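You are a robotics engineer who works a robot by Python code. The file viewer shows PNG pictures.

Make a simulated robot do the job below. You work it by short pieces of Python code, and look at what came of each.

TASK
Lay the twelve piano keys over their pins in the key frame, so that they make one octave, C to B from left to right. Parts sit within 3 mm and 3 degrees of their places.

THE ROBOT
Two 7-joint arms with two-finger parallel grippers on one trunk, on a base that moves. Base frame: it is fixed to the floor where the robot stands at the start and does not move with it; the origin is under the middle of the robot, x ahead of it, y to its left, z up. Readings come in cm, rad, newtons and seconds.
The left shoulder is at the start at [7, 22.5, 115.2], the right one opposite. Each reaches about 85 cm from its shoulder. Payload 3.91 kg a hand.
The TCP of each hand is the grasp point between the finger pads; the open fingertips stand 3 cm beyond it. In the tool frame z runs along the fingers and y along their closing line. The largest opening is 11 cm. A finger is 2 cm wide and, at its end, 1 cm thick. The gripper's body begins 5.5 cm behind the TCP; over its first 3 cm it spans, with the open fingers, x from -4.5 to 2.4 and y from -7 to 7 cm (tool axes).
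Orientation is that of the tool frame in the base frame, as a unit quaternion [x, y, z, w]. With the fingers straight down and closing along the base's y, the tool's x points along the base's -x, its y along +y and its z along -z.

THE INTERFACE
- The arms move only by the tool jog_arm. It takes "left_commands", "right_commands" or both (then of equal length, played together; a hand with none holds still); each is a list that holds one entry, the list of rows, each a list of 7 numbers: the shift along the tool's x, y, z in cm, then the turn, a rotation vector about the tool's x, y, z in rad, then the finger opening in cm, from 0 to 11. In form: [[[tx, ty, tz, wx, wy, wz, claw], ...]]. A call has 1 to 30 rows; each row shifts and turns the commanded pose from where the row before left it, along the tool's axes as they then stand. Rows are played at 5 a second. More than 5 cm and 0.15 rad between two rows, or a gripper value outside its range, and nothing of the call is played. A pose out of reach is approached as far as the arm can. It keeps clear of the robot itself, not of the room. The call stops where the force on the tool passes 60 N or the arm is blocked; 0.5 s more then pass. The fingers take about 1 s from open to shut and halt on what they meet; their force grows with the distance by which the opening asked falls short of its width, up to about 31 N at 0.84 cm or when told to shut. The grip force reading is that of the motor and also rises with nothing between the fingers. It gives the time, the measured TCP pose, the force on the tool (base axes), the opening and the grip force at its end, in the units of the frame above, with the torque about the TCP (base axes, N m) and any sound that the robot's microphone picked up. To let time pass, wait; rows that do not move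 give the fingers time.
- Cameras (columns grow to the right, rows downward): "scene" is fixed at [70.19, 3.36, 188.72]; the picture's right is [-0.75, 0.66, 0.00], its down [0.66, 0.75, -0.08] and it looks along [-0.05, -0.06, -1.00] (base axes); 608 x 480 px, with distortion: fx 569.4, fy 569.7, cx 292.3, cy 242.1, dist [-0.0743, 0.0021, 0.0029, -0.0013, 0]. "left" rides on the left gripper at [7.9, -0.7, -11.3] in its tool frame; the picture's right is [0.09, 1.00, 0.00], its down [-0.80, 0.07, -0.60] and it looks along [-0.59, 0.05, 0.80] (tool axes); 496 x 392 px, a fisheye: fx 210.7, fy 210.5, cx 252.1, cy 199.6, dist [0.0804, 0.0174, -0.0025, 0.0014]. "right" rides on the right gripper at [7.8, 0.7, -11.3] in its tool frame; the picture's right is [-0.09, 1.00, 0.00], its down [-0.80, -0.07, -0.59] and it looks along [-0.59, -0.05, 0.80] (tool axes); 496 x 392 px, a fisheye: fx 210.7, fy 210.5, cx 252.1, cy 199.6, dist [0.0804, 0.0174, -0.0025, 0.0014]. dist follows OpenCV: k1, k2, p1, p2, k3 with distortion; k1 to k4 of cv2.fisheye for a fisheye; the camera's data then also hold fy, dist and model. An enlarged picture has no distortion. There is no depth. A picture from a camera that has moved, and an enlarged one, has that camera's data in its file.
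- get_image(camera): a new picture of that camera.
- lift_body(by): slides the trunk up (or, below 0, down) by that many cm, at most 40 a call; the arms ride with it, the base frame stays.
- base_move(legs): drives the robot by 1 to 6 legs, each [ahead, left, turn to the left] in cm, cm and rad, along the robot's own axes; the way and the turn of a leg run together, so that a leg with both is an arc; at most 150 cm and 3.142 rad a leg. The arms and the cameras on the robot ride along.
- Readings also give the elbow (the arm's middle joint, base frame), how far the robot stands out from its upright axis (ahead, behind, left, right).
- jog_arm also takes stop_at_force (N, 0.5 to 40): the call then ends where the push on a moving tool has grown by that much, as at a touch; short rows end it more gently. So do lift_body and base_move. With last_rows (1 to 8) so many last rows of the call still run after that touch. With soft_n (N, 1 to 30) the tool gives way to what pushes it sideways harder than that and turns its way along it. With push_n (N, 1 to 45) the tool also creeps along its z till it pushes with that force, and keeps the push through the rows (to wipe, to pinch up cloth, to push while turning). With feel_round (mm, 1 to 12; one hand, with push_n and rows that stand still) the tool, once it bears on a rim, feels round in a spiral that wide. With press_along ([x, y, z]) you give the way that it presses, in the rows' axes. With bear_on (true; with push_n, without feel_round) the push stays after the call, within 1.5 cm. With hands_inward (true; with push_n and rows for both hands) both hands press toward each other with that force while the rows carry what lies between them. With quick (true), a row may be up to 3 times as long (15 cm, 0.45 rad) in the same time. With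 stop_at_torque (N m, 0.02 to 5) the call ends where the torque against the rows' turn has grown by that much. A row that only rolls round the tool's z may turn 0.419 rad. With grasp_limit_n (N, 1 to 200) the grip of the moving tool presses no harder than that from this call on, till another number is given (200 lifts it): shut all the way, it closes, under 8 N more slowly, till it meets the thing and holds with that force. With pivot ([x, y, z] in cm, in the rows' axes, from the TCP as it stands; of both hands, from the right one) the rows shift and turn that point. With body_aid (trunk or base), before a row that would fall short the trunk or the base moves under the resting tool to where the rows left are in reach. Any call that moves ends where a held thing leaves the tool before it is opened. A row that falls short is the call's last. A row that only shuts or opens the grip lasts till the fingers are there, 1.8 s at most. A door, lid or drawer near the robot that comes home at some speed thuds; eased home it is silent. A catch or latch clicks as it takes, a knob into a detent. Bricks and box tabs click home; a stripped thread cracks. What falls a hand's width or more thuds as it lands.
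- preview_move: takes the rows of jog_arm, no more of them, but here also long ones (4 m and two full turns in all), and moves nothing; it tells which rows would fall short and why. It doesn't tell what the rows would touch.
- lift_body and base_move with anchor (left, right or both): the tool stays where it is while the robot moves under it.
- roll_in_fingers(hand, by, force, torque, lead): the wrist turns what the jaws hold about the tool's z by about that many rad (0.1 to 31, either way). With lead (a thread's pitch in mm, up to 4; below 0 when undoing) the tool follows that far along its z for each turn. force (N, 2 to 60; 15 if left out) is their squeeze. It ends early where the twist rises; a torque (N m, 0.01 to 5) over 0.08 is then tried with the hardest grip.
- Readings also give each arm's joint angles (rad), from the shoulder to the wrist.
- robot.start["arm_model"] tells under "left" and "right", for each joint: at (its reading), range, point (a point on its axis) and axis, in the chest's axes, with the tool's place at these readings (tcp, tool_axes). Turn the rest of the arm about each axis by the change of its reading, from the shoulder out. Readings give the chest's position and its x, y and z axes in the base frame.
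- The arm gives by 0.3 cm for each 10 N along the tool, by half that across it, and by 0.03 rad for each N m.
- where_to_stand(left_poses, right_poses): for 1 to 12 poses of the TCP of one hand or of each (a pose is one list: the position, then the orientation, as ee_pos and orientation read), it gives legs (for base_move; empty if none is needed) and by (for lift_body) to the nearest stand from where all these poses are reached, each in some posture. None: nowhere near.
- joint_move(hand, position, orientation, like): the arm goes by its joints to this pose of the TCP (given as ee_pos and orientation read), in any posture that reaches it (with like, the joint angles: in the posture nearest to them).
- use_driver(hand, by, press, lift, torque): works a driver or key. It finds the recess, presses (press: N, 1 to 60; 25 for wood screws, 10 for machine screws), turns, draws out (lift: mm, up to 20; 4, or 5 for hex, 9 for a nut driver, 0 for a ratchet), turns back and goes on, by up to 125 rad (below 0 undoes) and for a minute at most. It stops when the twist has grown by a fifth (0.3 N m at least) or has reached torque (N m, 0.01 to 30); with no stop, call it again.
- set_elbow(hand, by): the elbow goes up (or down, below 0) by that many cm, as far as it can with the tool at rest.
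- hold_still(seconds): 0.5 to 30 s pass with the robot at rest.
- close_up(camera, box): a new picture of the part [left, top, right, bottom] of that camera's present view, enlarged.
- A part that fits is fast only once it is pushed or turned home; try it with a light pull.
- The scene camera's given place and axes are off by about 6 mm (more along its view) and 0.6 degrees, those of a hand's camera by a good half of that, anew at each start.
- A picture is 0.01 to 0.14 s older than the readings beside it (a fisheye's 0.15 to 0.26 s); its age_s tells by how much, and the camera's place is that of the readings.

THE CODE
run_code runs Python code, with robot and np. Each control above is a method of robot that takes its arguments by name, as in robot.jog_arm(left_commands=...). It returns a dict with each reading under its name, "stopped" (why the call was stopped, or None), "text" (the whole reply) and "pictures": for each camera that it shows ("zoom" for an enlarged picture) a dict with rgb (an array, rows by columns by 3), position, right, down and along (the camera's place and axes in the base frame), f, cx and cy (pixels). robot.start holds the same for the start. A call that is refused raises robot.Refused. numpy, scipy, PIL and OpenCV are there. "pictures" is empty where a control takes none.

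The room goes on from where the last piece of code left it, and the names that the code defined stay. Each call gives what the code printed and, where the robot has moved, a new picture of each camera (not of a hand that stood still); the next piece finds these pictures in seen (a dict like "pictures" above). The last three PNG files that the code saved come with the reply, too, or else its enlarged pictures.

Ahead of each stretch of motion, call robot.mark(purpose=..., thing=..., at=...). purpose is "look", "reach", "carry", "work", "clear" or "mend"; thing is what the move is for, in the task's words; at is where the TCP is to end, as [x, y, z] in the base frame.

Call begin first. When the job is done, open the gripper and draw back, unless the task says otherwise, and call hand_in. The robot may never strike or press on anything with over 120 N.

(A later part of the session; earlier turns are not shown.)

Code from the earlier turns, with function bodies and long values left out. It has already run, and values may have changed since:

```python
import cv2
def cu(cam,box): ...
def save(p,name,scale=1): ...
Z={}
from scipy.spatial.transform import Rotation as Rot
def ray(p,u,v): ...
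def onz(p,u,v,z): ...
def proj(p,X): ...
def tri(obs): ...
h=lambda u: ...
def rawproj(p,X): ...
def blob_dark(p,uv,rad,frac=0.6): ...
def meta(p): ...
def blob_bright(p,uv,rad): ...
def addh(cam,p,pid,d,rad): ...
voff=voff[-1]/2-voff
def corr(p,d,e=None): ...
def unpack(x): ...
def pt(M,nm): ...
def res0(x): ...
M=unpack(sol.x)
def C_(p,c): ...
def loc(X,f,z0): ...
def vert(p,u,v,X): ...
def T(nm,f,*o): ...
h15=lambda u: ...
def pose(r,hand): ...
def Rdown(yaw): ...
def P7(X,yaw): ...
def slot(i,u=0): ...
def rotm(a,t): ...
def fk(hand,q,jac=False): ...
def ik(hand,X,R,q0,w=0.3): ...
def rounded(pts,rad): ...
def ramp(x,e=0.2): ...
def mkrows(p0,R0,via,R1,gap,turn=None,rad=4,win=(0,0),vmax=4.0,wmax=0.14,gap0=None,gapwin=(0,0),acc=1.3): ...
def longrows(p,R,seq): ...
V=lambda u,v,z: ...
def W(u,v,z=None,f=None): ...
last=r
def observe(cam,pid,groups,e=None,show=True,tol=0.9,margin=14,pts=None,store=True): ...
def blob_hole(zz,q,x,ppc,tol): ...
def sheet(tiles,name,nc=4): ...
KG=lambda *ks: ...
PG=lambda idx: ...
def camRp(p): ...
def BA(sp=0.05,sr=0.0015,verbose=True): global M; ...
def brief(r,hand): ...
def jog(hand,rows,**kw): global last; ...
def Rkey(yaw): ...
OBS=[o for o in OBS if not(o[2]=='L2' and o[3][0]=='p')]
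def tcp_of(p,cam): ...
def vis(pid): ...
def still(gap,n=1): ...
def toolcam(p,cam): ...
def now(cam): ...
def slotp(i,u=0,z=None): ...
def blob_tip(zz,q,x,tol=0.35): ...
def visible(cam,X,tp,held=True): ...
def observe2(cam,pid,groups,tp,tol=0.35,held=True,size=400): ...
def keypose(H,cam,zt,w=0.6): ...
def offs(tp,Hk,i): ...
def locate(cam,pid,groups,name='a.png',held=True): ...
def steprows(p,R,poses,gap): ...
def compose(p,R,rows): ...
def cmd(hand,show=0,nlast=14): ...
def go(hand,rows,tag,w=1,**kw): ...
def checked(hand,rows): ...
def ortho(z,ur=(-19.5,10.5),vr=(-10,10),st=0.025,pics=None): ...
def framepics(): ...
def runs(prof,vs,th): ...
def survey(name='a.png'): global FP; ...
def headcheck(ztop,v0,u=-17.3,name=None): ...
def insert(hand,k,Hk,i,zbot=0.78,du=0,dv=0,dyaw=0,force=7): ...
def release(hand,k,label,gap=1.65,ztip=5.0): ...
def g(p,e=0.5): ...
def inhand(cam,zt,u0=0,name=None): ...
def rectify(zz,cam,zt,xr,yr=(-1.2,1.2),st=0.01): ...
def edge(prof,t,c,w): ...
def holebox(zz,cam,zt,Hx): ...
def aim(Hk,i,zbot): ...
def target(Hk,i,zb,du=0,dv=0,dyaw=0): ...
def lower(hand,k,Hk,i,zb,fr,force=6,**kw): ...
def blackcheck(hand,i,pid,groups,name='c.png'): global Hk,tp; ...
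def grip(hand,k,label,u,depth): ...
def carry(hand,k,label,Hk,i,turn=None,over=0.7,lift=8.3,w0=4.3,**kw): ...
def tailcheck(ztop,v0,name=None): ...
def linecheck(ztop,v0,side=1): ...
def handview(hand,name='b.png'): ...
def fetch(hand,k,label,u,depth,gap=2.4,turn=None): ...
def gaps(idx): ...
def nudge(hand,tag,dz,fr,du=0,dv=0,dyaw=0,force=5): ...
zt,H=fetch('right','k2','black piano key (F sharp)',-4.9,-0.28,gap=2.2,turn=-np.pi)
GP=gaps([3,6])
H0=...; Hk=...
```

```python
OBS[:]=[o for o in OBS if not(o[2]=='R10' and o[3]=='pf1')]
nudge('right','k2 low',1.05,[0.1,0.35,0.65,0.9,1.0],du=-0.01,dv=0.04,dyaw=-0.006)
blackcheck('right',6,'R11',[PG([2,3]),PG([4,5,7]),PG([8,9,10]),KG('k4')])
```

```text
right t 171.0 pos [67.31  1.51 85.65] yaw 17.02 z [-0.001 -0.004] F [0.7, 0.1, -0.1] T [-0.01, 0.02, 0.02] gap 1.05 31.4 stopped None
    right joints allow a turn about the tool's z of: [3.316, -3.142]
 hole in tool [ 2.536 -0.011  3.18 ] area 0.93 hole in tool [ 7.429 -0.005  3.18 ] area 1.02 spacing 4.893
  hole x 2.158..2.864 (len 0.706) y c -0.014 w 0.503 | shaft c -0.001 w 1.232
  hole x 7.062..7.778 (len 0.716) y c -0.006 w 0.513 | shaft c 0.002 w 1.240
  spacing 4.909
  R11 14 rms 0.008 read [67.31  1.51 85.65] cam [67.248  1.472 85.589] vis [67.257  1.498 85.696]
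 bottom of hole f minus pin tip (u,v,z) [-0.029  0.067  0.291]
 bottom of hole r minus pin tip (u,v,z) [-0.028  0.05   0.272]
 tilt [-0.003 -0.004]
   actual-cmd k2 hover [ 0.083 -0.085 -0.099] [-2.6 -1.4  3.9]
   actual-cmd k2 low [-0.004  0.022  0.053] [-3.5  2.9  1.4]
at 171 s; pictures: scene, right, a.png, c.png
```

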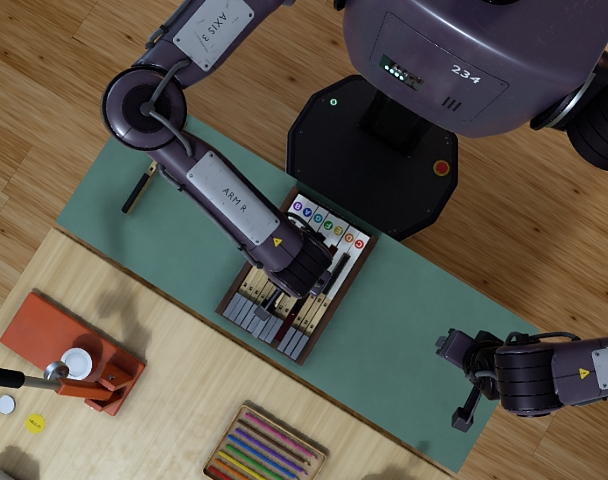

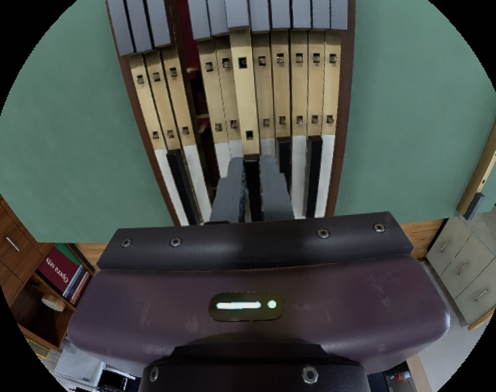

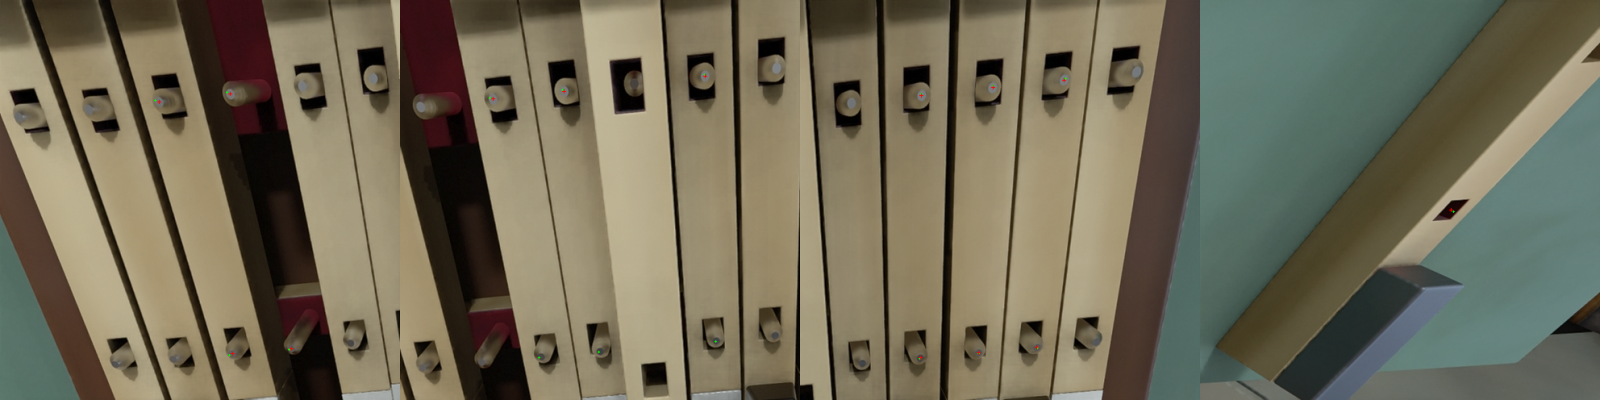

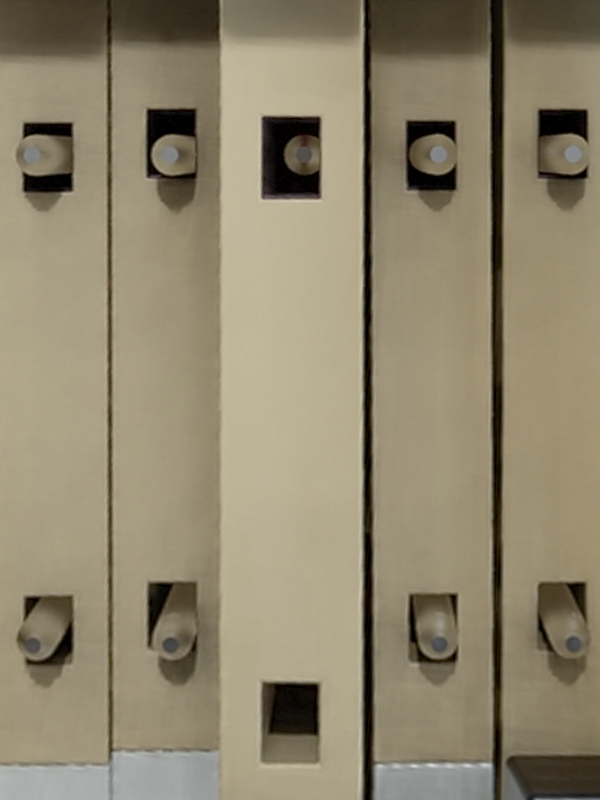

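```python
r=nudge('right','k2 in',2.72,[0.1,0.3,0.55,0.85,1.2,1.6,2.0,2.35,2.6,2.72],dv=-0.07,du=0.06,dyaw=0.002);offs(now('right'),Hk,6)
inhand('right',zt,4.9,name='b.png');H1=holebox(Z['inhand'],'right',zt,H0)
```

```text
right t 173.2 pos [67.32  1.42 83.04] yaw 16.91 z [ 0.005 -0.003] F [-0.5, -0.6, 3.4] T [-0.03, -0.04, -0.02] gap 1.05 30.8 stopped None
    right joints allow a turn about the tool's z of: [3.316, -3.142]
 bottom of hole f minus pin tip (u,v,z) [ 0.094 -0.038 -2.432]
 bottom of hole r minus pin tip (u,v,z) [ 0.096 -0.058 -2.415]
 tilt [ 0.004 -0.003]
 hole in tool [ 2.447 -0.016  3.18 ] area 1.17 hole in tool [ 7.383 -0.012  3.18 ] area 1.16 spacing 4.936
  hole x 2.180..2.871 (len 0.691) y c -0.014 w 0.507 | shaft c -0.014 w 1.243
  hole x 7.144..7.783 (len 0.638) y c -0.011 w 0.513 | shaft c -0.010 w 1.242
  spacing 4.938
at 173 s; pictures: scene, right, b.png
```

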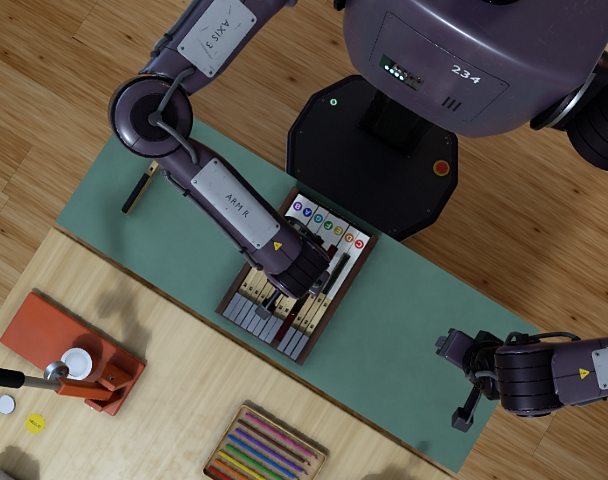

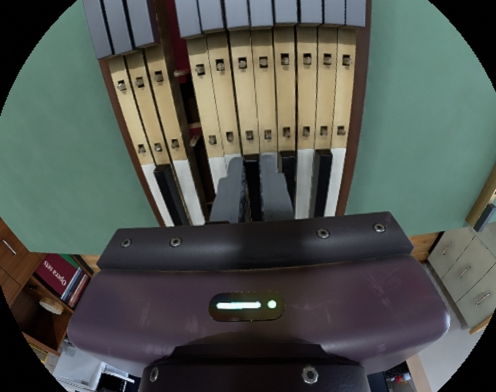

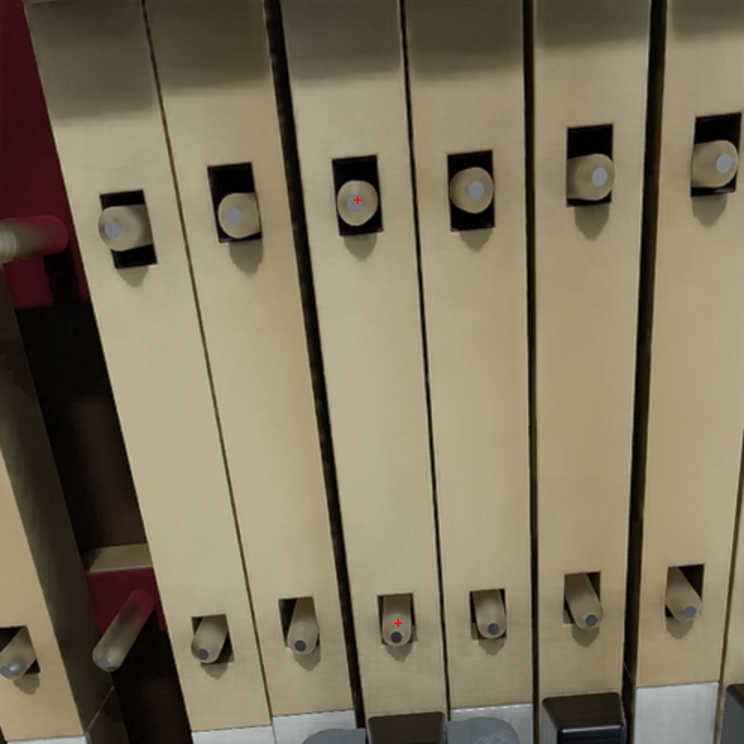

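```python
release('right','k2','black piano key (F sharp)',gap=1.45,ztip=5.4)
zt,H=fetch('right','k4','black piano key (D sharp)',-4.9,-0.28,gap=2.2,turn=-np.pi)
survey('d.png');GP=gaps([3])
if 0.85<last['right_finger_gap']<1.15 and all(x is not None for x in H):
    H0=holebox(Z['inhand'],'right',zt,H);Hk=keypose(H0,'right',zt);print(Hk)
    carry('right','k4','black piano key (D sharp)',Hk,3,turn=np.pi,over=1.2,lift=8.8,du=0.03,dv=GP[3][0],dyaw=GP[3][1]+0.002)
    blackcheck('right',3,'R12',[PG([0,1,2]),PG([4,5,6]),PG([7,8,9])]);offs(cmd('right',3),Hk,3)
```

```text
right t 175.2 pos [67.29  1.29 85.37] yaw 16.91 z [ 0.003 -0.006] F [-0.1, 0.0, 0.5] T [0.02, 0.01, -0.02] gap 1.44 0.2 stopped None
    right joints allow a turn about the tool's z of: [3.316, -3.142]
right t 182.6 pos [ 77.94 -32.32  80.06] yaw -162.28 z [-0.004 -0.001] F [-0.4, -0.5, -0.3] T [-0.05, 0.02, -0.03] gap 1.05 31.1 stopped None
    right joints allow a turn about the tool's z of: [1.047, -5.236]
  rows 30 aim [ 77.895 -32.307  80.176]
 hole in tool [ 2.529 -0.007  3.16 ] area 0.98 hole in tool [7.436 0.022 3.16 ] area 1.02 spacing 4.907
u -17.3 [(8.23, 6.0, 'c7.12'), (5.91, 3.7, 'c4.80'), (3.43, 1.21, 'c2.32'), (1.18, -1.04, 'c0.07'), (-1.16, -3.38, 'c-2.27'), (-3.64, -8.08, 'c-5.86')]
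u -12.2 [(8.21, 6.97, 'c7.59'), (5.38, 4.16, 'c4.77'), (2.47, 1.23, 'c1.85'), (1.19, -0.04, 'c0.57'), (-1.52, -2.71, 'c-2.12'), (-4.31, -5.48, 'c-4.89'), (-6.86, -8.1, 'c-7.48')]
u -4.5 [(8.2, 6.97, 'c7.58'), (5.33, 4.11, 'c4.72'), (2.46, 1.23, 'c1.84'), (1.18, -0.05, 'c0.56'), (-1.55, -2.67, 'c-2.11'), (-4.32, -5.43, 'c-4.88'), (-6.89, -8.12, 'c-7.50')]
weights [(8.14, 7.0, 'c7.57'), (6.68, 5.54, 'c6.11'), (5.21, 4.07, 'c4.64'), (2.39, 1.25, 'c1.82'), (1.12, -0.03, 'c0.55'), (-0.31, -1.46, 'c-0.89'), (-1.59, -2.76, 'c-2.17'), (-2.95, -4.11, 'c-3.53'), (-4.35, -5.5, 'c-4.92'), (-5.71, -6.85, 'c-6.28'), (-6.97, -8.12, 'c-7.54')]
slot 3 front [ 0.05 -0.05] rear [-0.08 -0.08] neighbour u [-0.01 -0.11] dv -0.045 dyaw -0.0040
  hole x 2.163..2.874 (len 0.711) y c -0.005 w 0.502 | shaft c -0.001 w 1.243
  hole x 7.068..7.785 (len 0.717) y c 0.023 w 0.513 | shaft c 0.024 w 1.240
  spacing 4.908
[array([ 2.521, -0.005,  3.153]), array([7.426, 0.023, 3.153])]
right t 189.0 pos [66.06  5.38 86.8 ] yaw 17.25 z [-0.002 -0.002] F [-0.2, 0.1, -0.2] T [-0.01, 0.03, 0.03] gap 1.04 30.8 stopped None
    right joints allow a turn about the tool's z of: [3.142, -3.316]
  rows 28 aim [66.116  5.339 86.578]
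 hole in tool [ 2.539 -0.008  3.16 ] area 0.95 hole in tool [7.437 0.005 3.16 ] area 1.01 spacing 4.898
  hole x 2.168..2.875 (len 0.707) y c -0.010 w 0.506 | shaft c 0.008 w 1.225
  hole x 7.071..7.785 (len 0.714) y c 0.006 w 0.513 | shaft c 0.015 w 1.237
  spacing 4.907
  R12 13 rms 0.006 read [66.06  5.38 86.8 ] cam [66.152  5.286 86.571] vis [66.01   5.441 86.586]
 bottom of hole f minus pin tip (u,v,z) [-0.061  0.105  1.2  ]
 bottom of hole r minus pin tip (u,v,z) [-0.06   0.111  1.182]
 tilt [-0.003 -0.002]
   actual-cmd k4 grip [-0.006 -0.031 -0.061] [-0.4  4.1  4.1]
   actual-cmd k4 hover [-0.01  -0.003  0.105] [-1.8  2.6  1.5]
   actual-cmd k2 up [-0.094 -0.072  0.032] [-5.1 -1.9 -2.7]
   actual-cmd k4 grip [-0.006 -0.031 -0.061] [-0.4  4.1  4.1]
   actual-cmd k4 hover [-0.01  -0.003  0.105] [-1.8  2.6  1.5]
 bottom of hole f minus pin tip (u,v,z) [ 0.028 -0.024  1.205]
 bottom of hole r minus pin tip (u,v,z) [ 0.03  -0.027  1.205]
 tilt [-0.  0.]
at 189 s; pictures: scene, right, d.png, a.png, c.png
```

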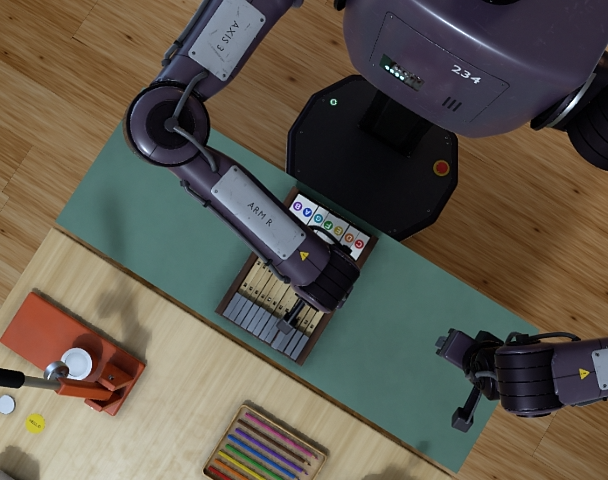

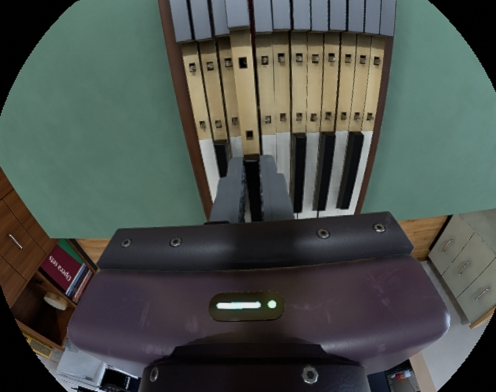

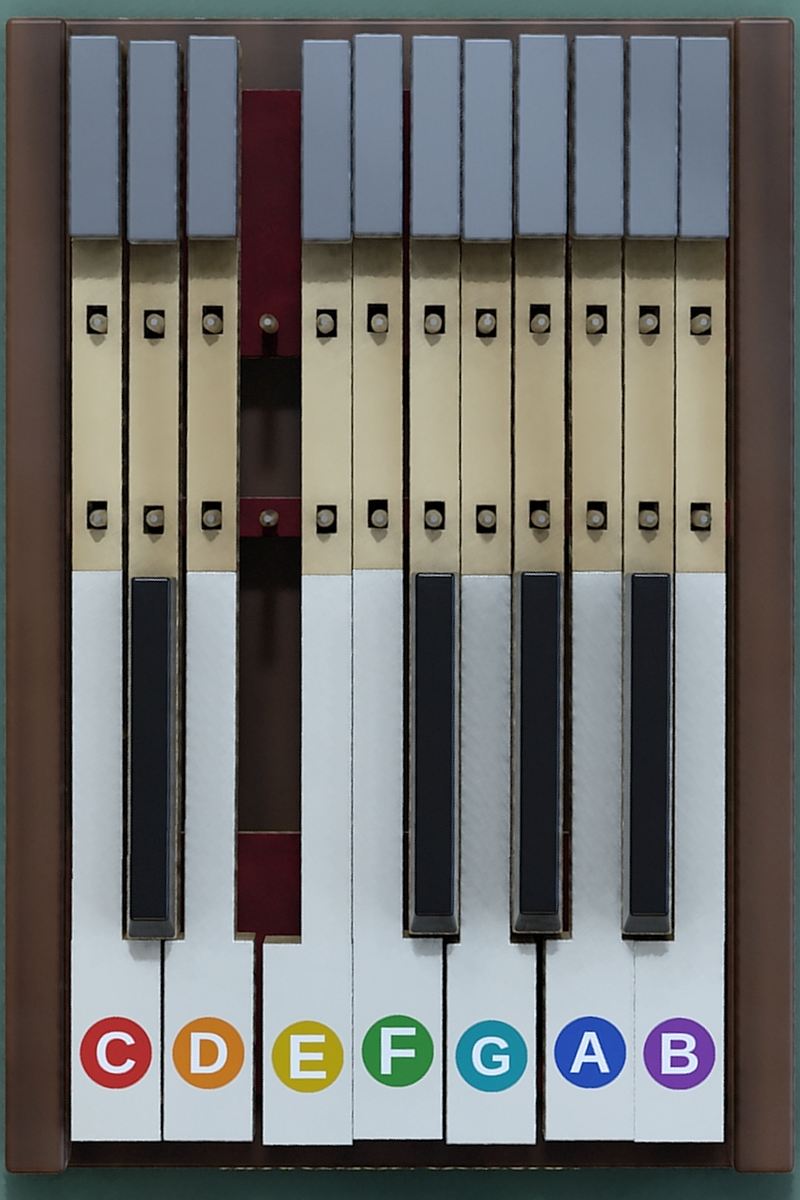

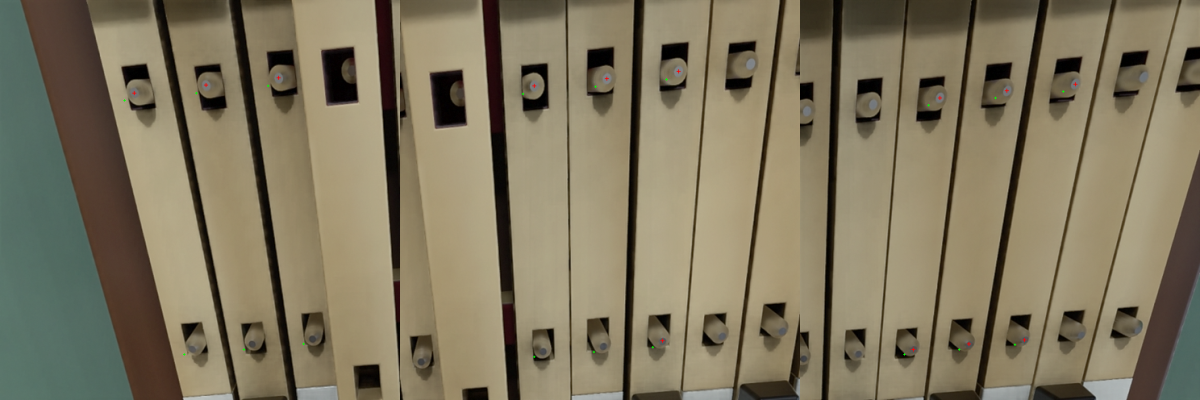

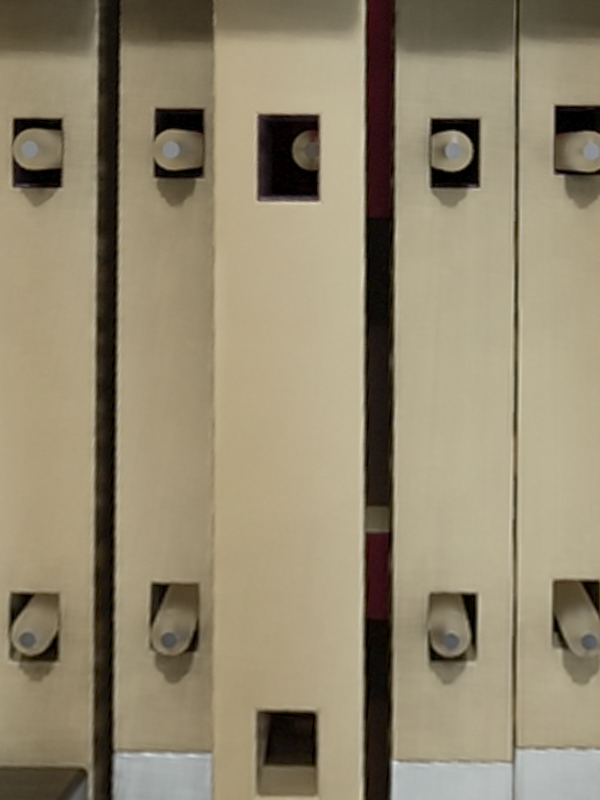

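```python
nudge('right','k4 low',0.97,[0.1,0.35,0.65,0.9,1.0],du=0.04,dv=-0.07,dyaw=-0.002)
blackcheck('right',3,'R13',[PG([0,1,2]),PG([4,5,6]),PG([7,8,9])])
```

```text
right t 190.3 pos [66.08  5.33 85.7 ] yaw 17.36 z [ 0.    -0.002] F [0.1, -0.2, -0.5] T [-0.01, 0.06, 0.01] gap 1.04 31.3 stopped None
    right joints allow a turn about the tool's z of: [3.142, -3.316]
 hole in tool [ 2.537 -0.013  3.16 ] area 0.95 hole in tool [ 7.432 -0.001  3.16 ] area 1.01 spacing 4.895
  hole x 2.166..2.873 (len 0.707) y c -0.014 w 0.504 | shaft c -0.005 w 1.243
  hole x 7.067..7.781 (len 0.714) y c -0.000 w 0.510 | shaft c 0.009 w 1.235
  spacing 4.905
  R13 13 rms 0.056 read [66.08  5.33 85.7 ] cam [66.098  5.285 85.68 ] vis [66.142  5.287 85.746]
 bottom of hole f minus pin tip (u,v,z) [ 0.018 -0.087  0.359]
 bottom of hole r minus pin tip (u,v,z) [ 0.018 -0.083  0.34 ]
 tilt [-0.003 -0.003]
   actual-cmd k4 hover [-0.    -0.006  0.098] [-1.8  2.4  1.2]
   actual-cmd k4 low [-0.064  0.034  0.072] [-2.1  1.9  3.2]
at 190 s; pictures: scene, right, a.png, c.png
```

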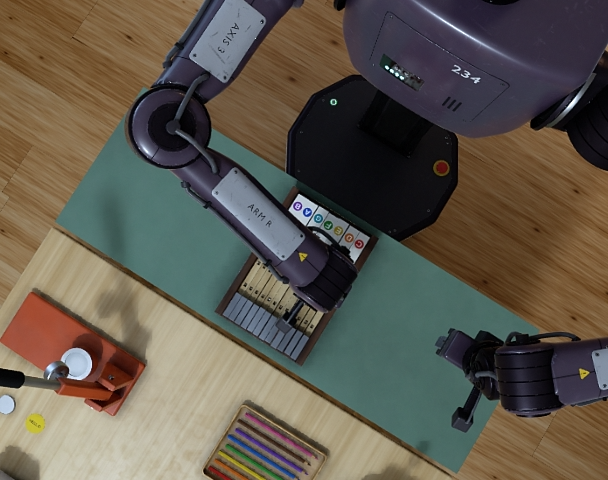

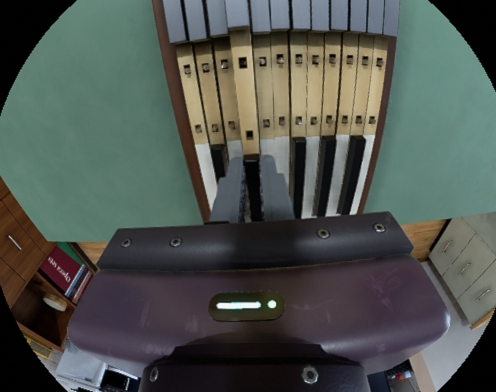

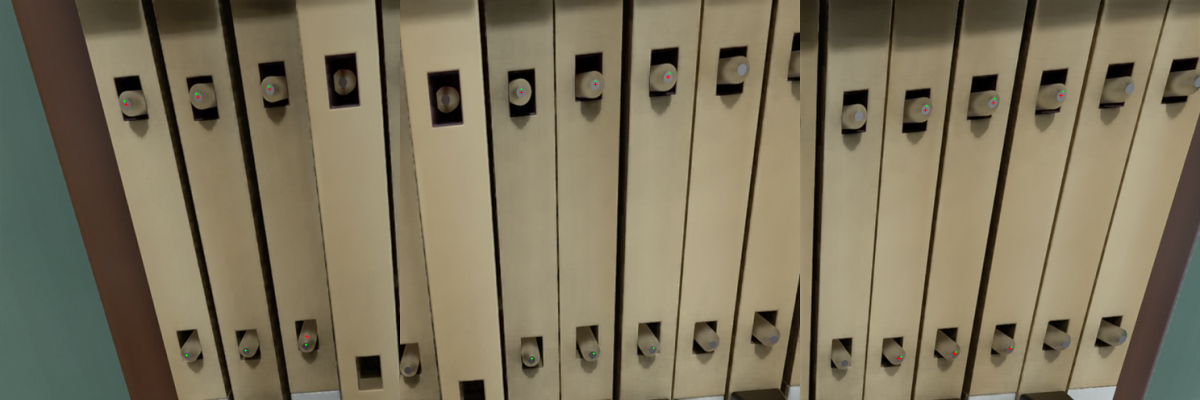

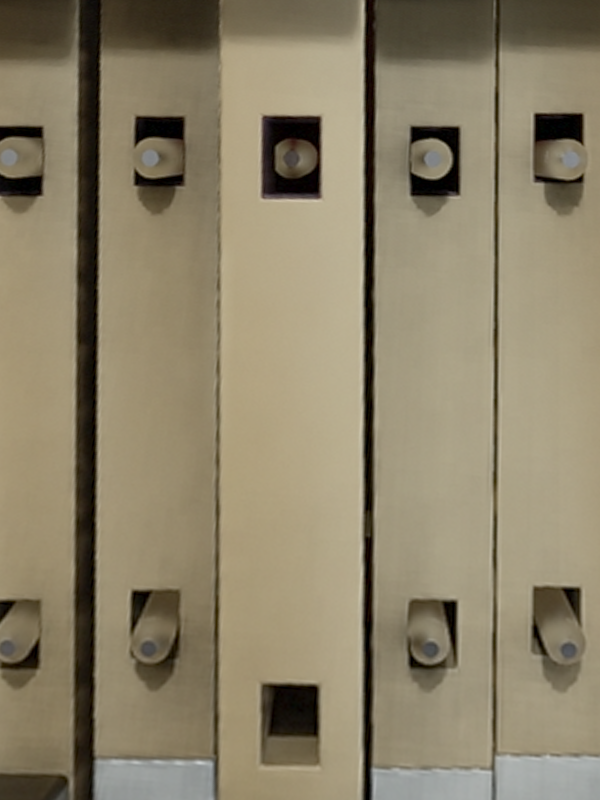

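```python
r=nudge('right','k4 in',2.77,[0.1,0.3,0.55,0.85,1.2,1.6,2.0,2.35,2.6,2.72],dv=0.025,dyaw=-0.001);offs(now('right'),Hk,3)
inhand('right',zt,4.9,name='b.png');H1=holebox(Z['inhand'],'right',zt,H0)
```

```text
right t 192.6 pos [66.02  5.2  82.98] yaw 17.38 z [0.001 0.004] F [-1.0, 2.7, 0.3] T [0.12, -0.11, 0.1] gap 1.04 30.8 stopped None
    right joints allow a turn about the tool's z of: [3.316, -3.142]
 bottom of hole f minus pin tip (u,v,z) [-0.006 -0.074 -2.403]
 bottom of hole r minus pin tip (u,v,z) [-0.006 -0.055 -2.393]
 tilt [0.001 0.003]
 hole in tool [ 2.498 -0.027  3.16 ] area 1.07 hole in tool [ 7.413 -0.019  3.16 ] area 1.10 spacing 4.914
  hole x 2.154..2.880 (len 0.726) y c -0.023 w 0.510 | shaft c -0.017 w 1.244
  hole x 7.061..7.787 (len 0.725) y c -0.017 w 0.516 | shaft c -0.015 w 1.241
  spacing 4.907
at 193 s; pictures: scene, right, b.png
```

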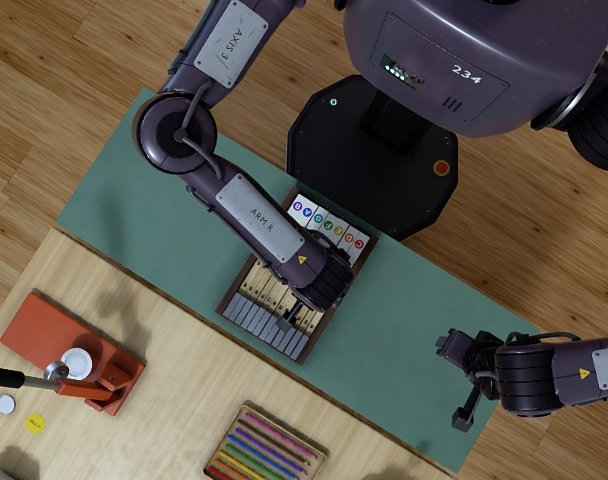

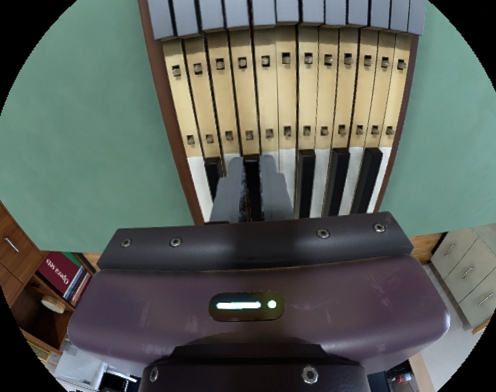

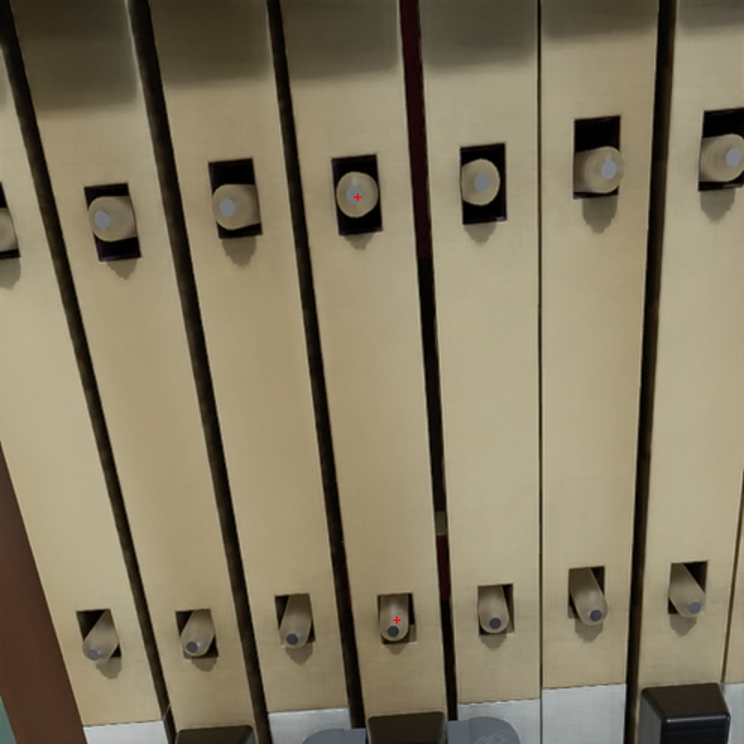

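```python
p,R=cmd('right');tg=W(-12,-28,94)
rows=still(1.45,2)+mkrows(p,R,[p+[0,0,9],tg],R,8,rad=[(6.5,10)],gap0=1.45,gapwin=(8,4),vmax=4,acc=1.1)
checked('right',rows);robot.mark(purpose='clear',thing='black piano key (D sharp)',at=tg.tolist())
go('right',rows,'park',0.5)
survey('a.png')
for cam,nm in(('right','b.png'),('left','c.png')):
    raw=corr(robot.get_image(camera=cam)['pictures'][cam],M['cam'][cam]);uv=rawproj(raw,np.array([W(u,v,80) for u in(-19,10.5) for v in(-10,10)]))
    lo=np.maximum(uv.min(0)-3,0);hi=np.minimum(uv.max(0)+3,[496,392])
    try: save(g(cu(cam,[*lo,*hi]),0.8),nm,2)
    except robot.Refused as ex: print(ex)
```

```text
right t 197.0 pos [ 68.36 -26.64  93.98] yaw 17.14 z [-0.001  0.004] F [0.4, 0.4, 0.1] T [-0.02, -0.01, 0.01] gap 7.9 0.0 stopped None
    right joints allow a turn about the tool's z of: [3.665, -2.443]
u -17.3 [(8.23, 6.0, 'c7.12'), (5.9, 3.69, 'c4.79'), (3.43, 1.21, 'c2.32'), (1.18, -1.04, 'c0.07'), (-1.16, -3.38, 'c-2.27'), (-3.64, -8.08, 'c-5.86')]
u -12.2 [(8.21, 6.97, 'c7.59'), (5.37, 4.17, 'c4.77'), (2.46, 1.23, 'c1.84'), (1.19, -0.04, 'c0.57'), (-1.52, -2.71, 'c-2.12'), (-4.31, -5.45, 'c-4.88'), (-6.86, -8.1, 'c-7.48')]
u -4.5 [(8.2, 6.97, 'c7.58'), (5.33, 4.13, 'c4.73'), (2.46, 1.23, 'c1.84'), (1.18, -0.05, 'c0.56'), (-1.55, -2.67, 'c-2.11'), (-4.32, -5.42, 'c-4.87'), (-6.89, -8.12, 'c-7.50')]
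weights [(8.14, 7.0, 'c7.57'), (6.68, 5.54, 'c6.11'), (5.22, 4.07, 'c4.64'), (3.96, 2.81, 'c3.38'), (2.39, 1.25, 'c1.82'), (1.12, -0.04, 'c0.54'), (-0.31, -1.46, 'c-0.89'), (-1.59, -2.76, 'c-2.17'), (-2.95, -4.11, 'c-3.53'), (-4.35, -5.51, 'c-4.93'), (-5.71, -6.85, 'c-6.28'), (-6.97, -8.12, 'c-7.54')]
at 197 s; pictures: scene, right, a.png, b.png, c.png
```

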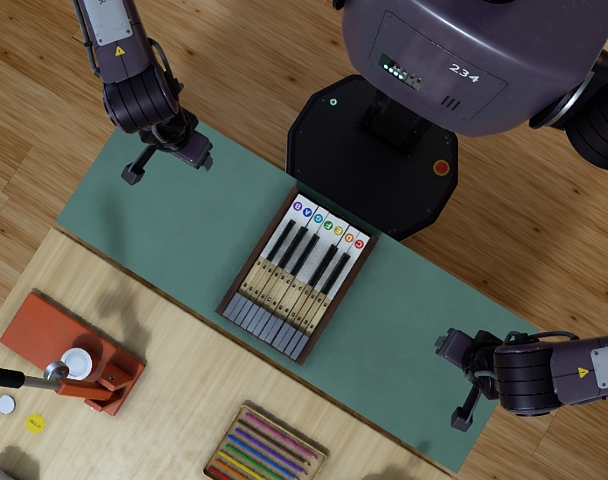

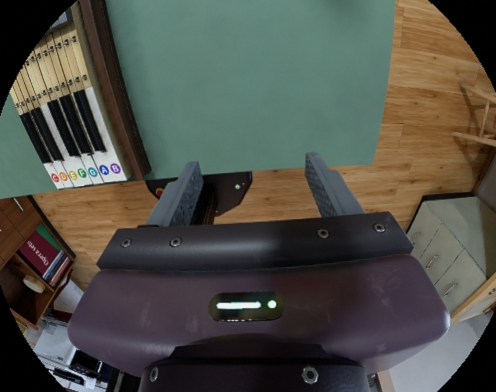

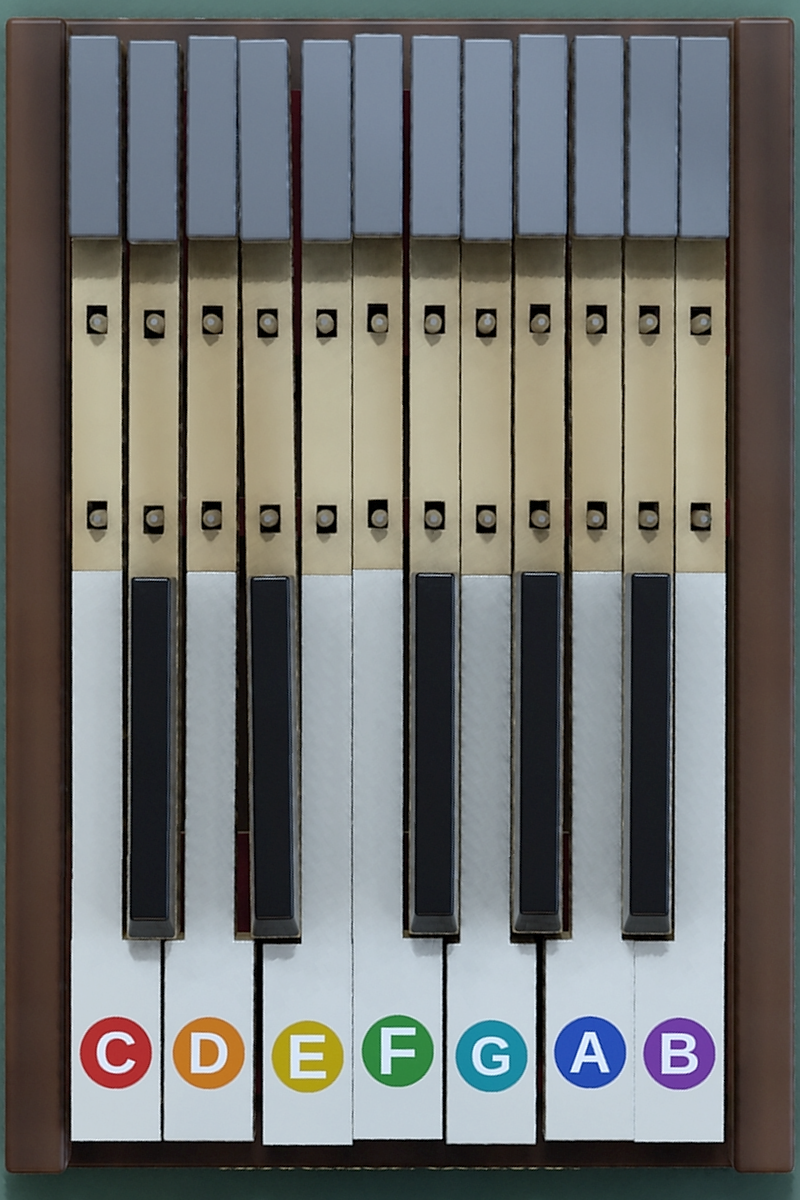

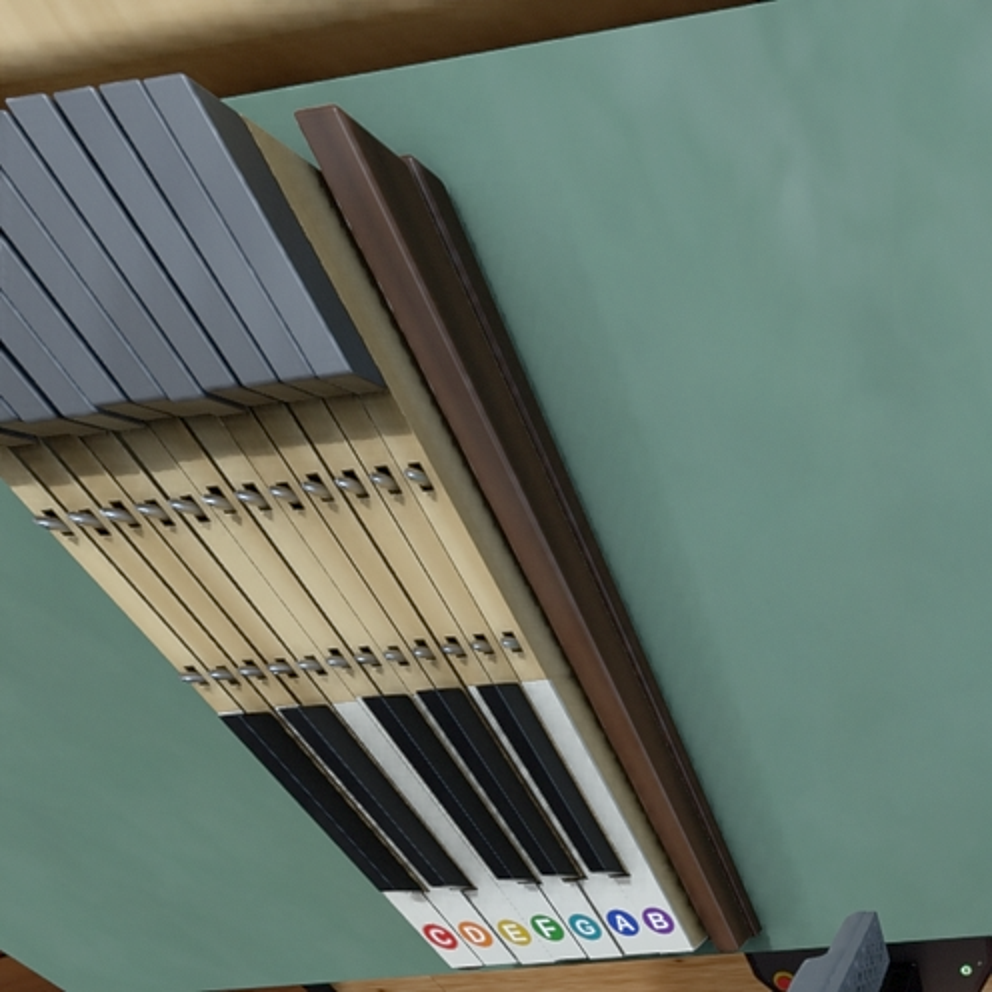

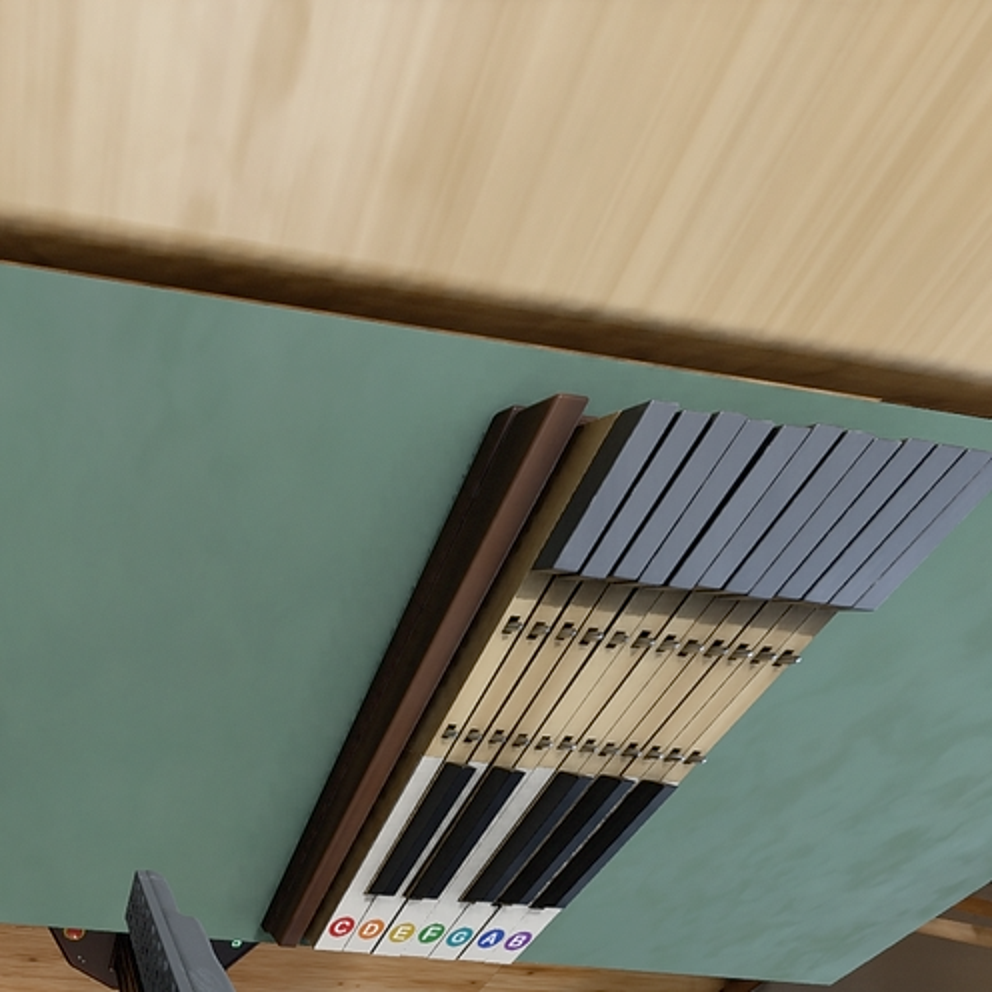

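```python
im,us,vs=ortho(M['zk']+4.0,ur=(-12,-11),pics=FP,st=0.02);pr=255-im.astype(float).mean(-1).mean(0)
im0,us,vs=ortho(M['zk']+2.83,pics=FP,st=0.025)
raw=corr(robot.get_image(camera='left')['pictures']['left'],M['cam']['left']);V_,U=np.meshgrid(vs,us);x,y,a=M['fr']
X=np.stack([x+U*np.cos(a)-V_*np.sin(a),y+U*np.sin(a)+V_*np.cos(a),np.full_like(U,M['zk']+2.83)],-1)
rowsim=[]
for u0,u1 in((1.2,3.8),(-3.6,-1.2),(-18.5,-12)):
    uv=rawproj(raw,np.array([W(u,v,80) for u in(u0-1,u1+1) for v in(-10,10)]));zz=cu('left',[*np.maximum(uv.min(0)-3,0),*np.minimum(uv.max(0)+3,[496,392])])
    k=(us>u0)&(us<u1);uv=proj(C_(zz,'left'),X[k]).astype(np.float32)
    rowsim+=[im0[k],cv2.remap(zz['rgb'],uv[...,0],uv[...,1],cv2.INTER_CUBIC)]
out=np.vstack(rowsim).copy()
for v in voff: out[::4,int(round((10-v)/0.025))]=(255,0,0)
save(g(out,0.8),'a.png',1.4)
```

```text
at 197 s; pictures: a.png
```

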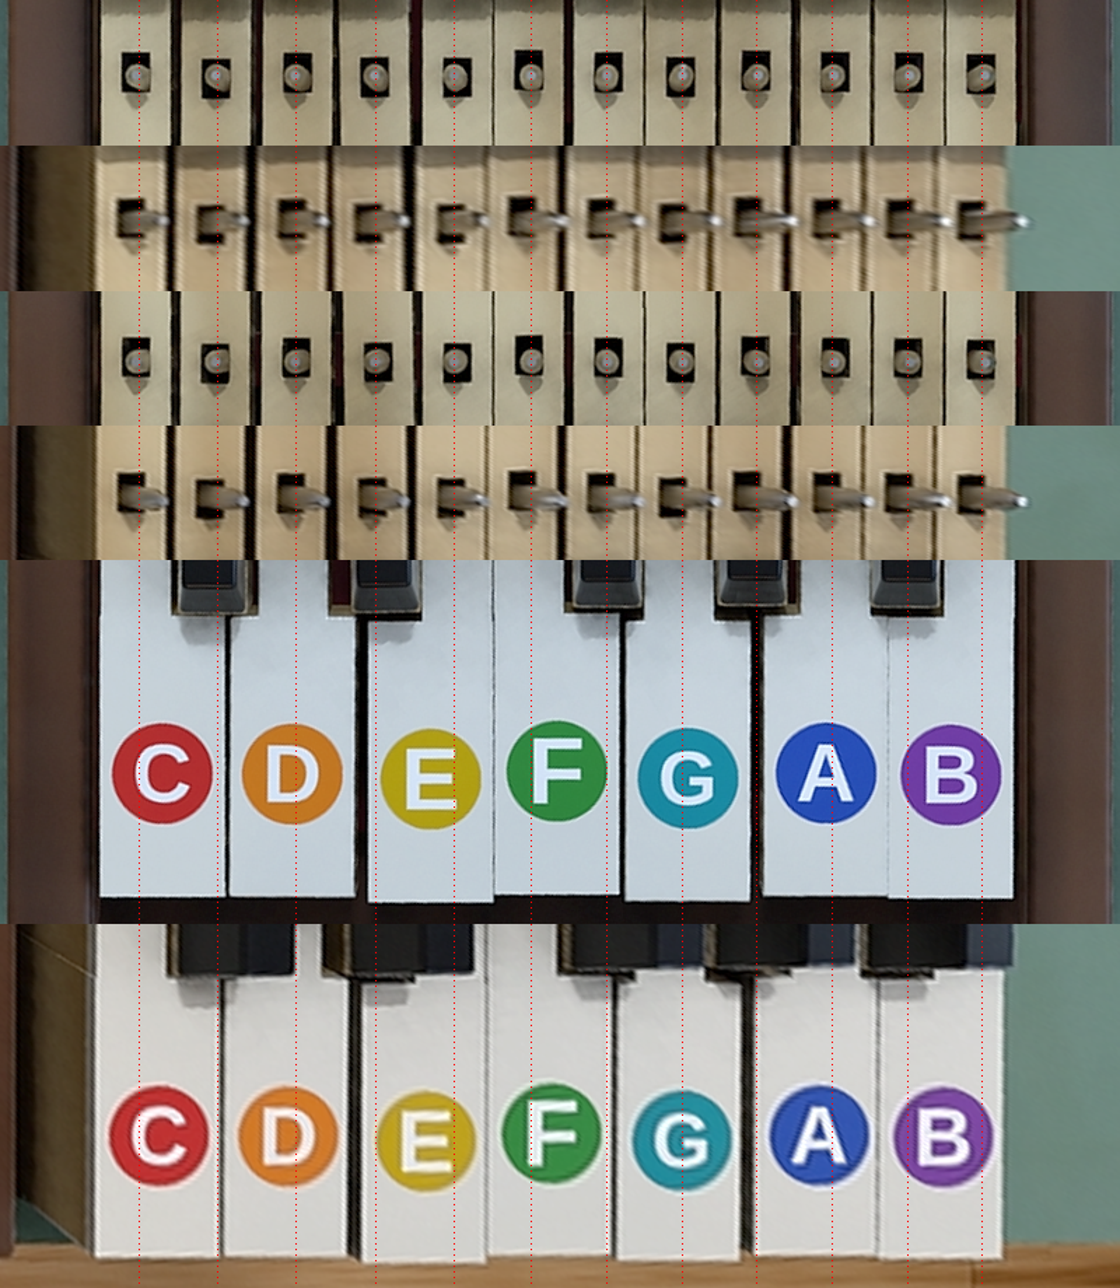

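Request:
hand_in()

```text
Handed in.
```

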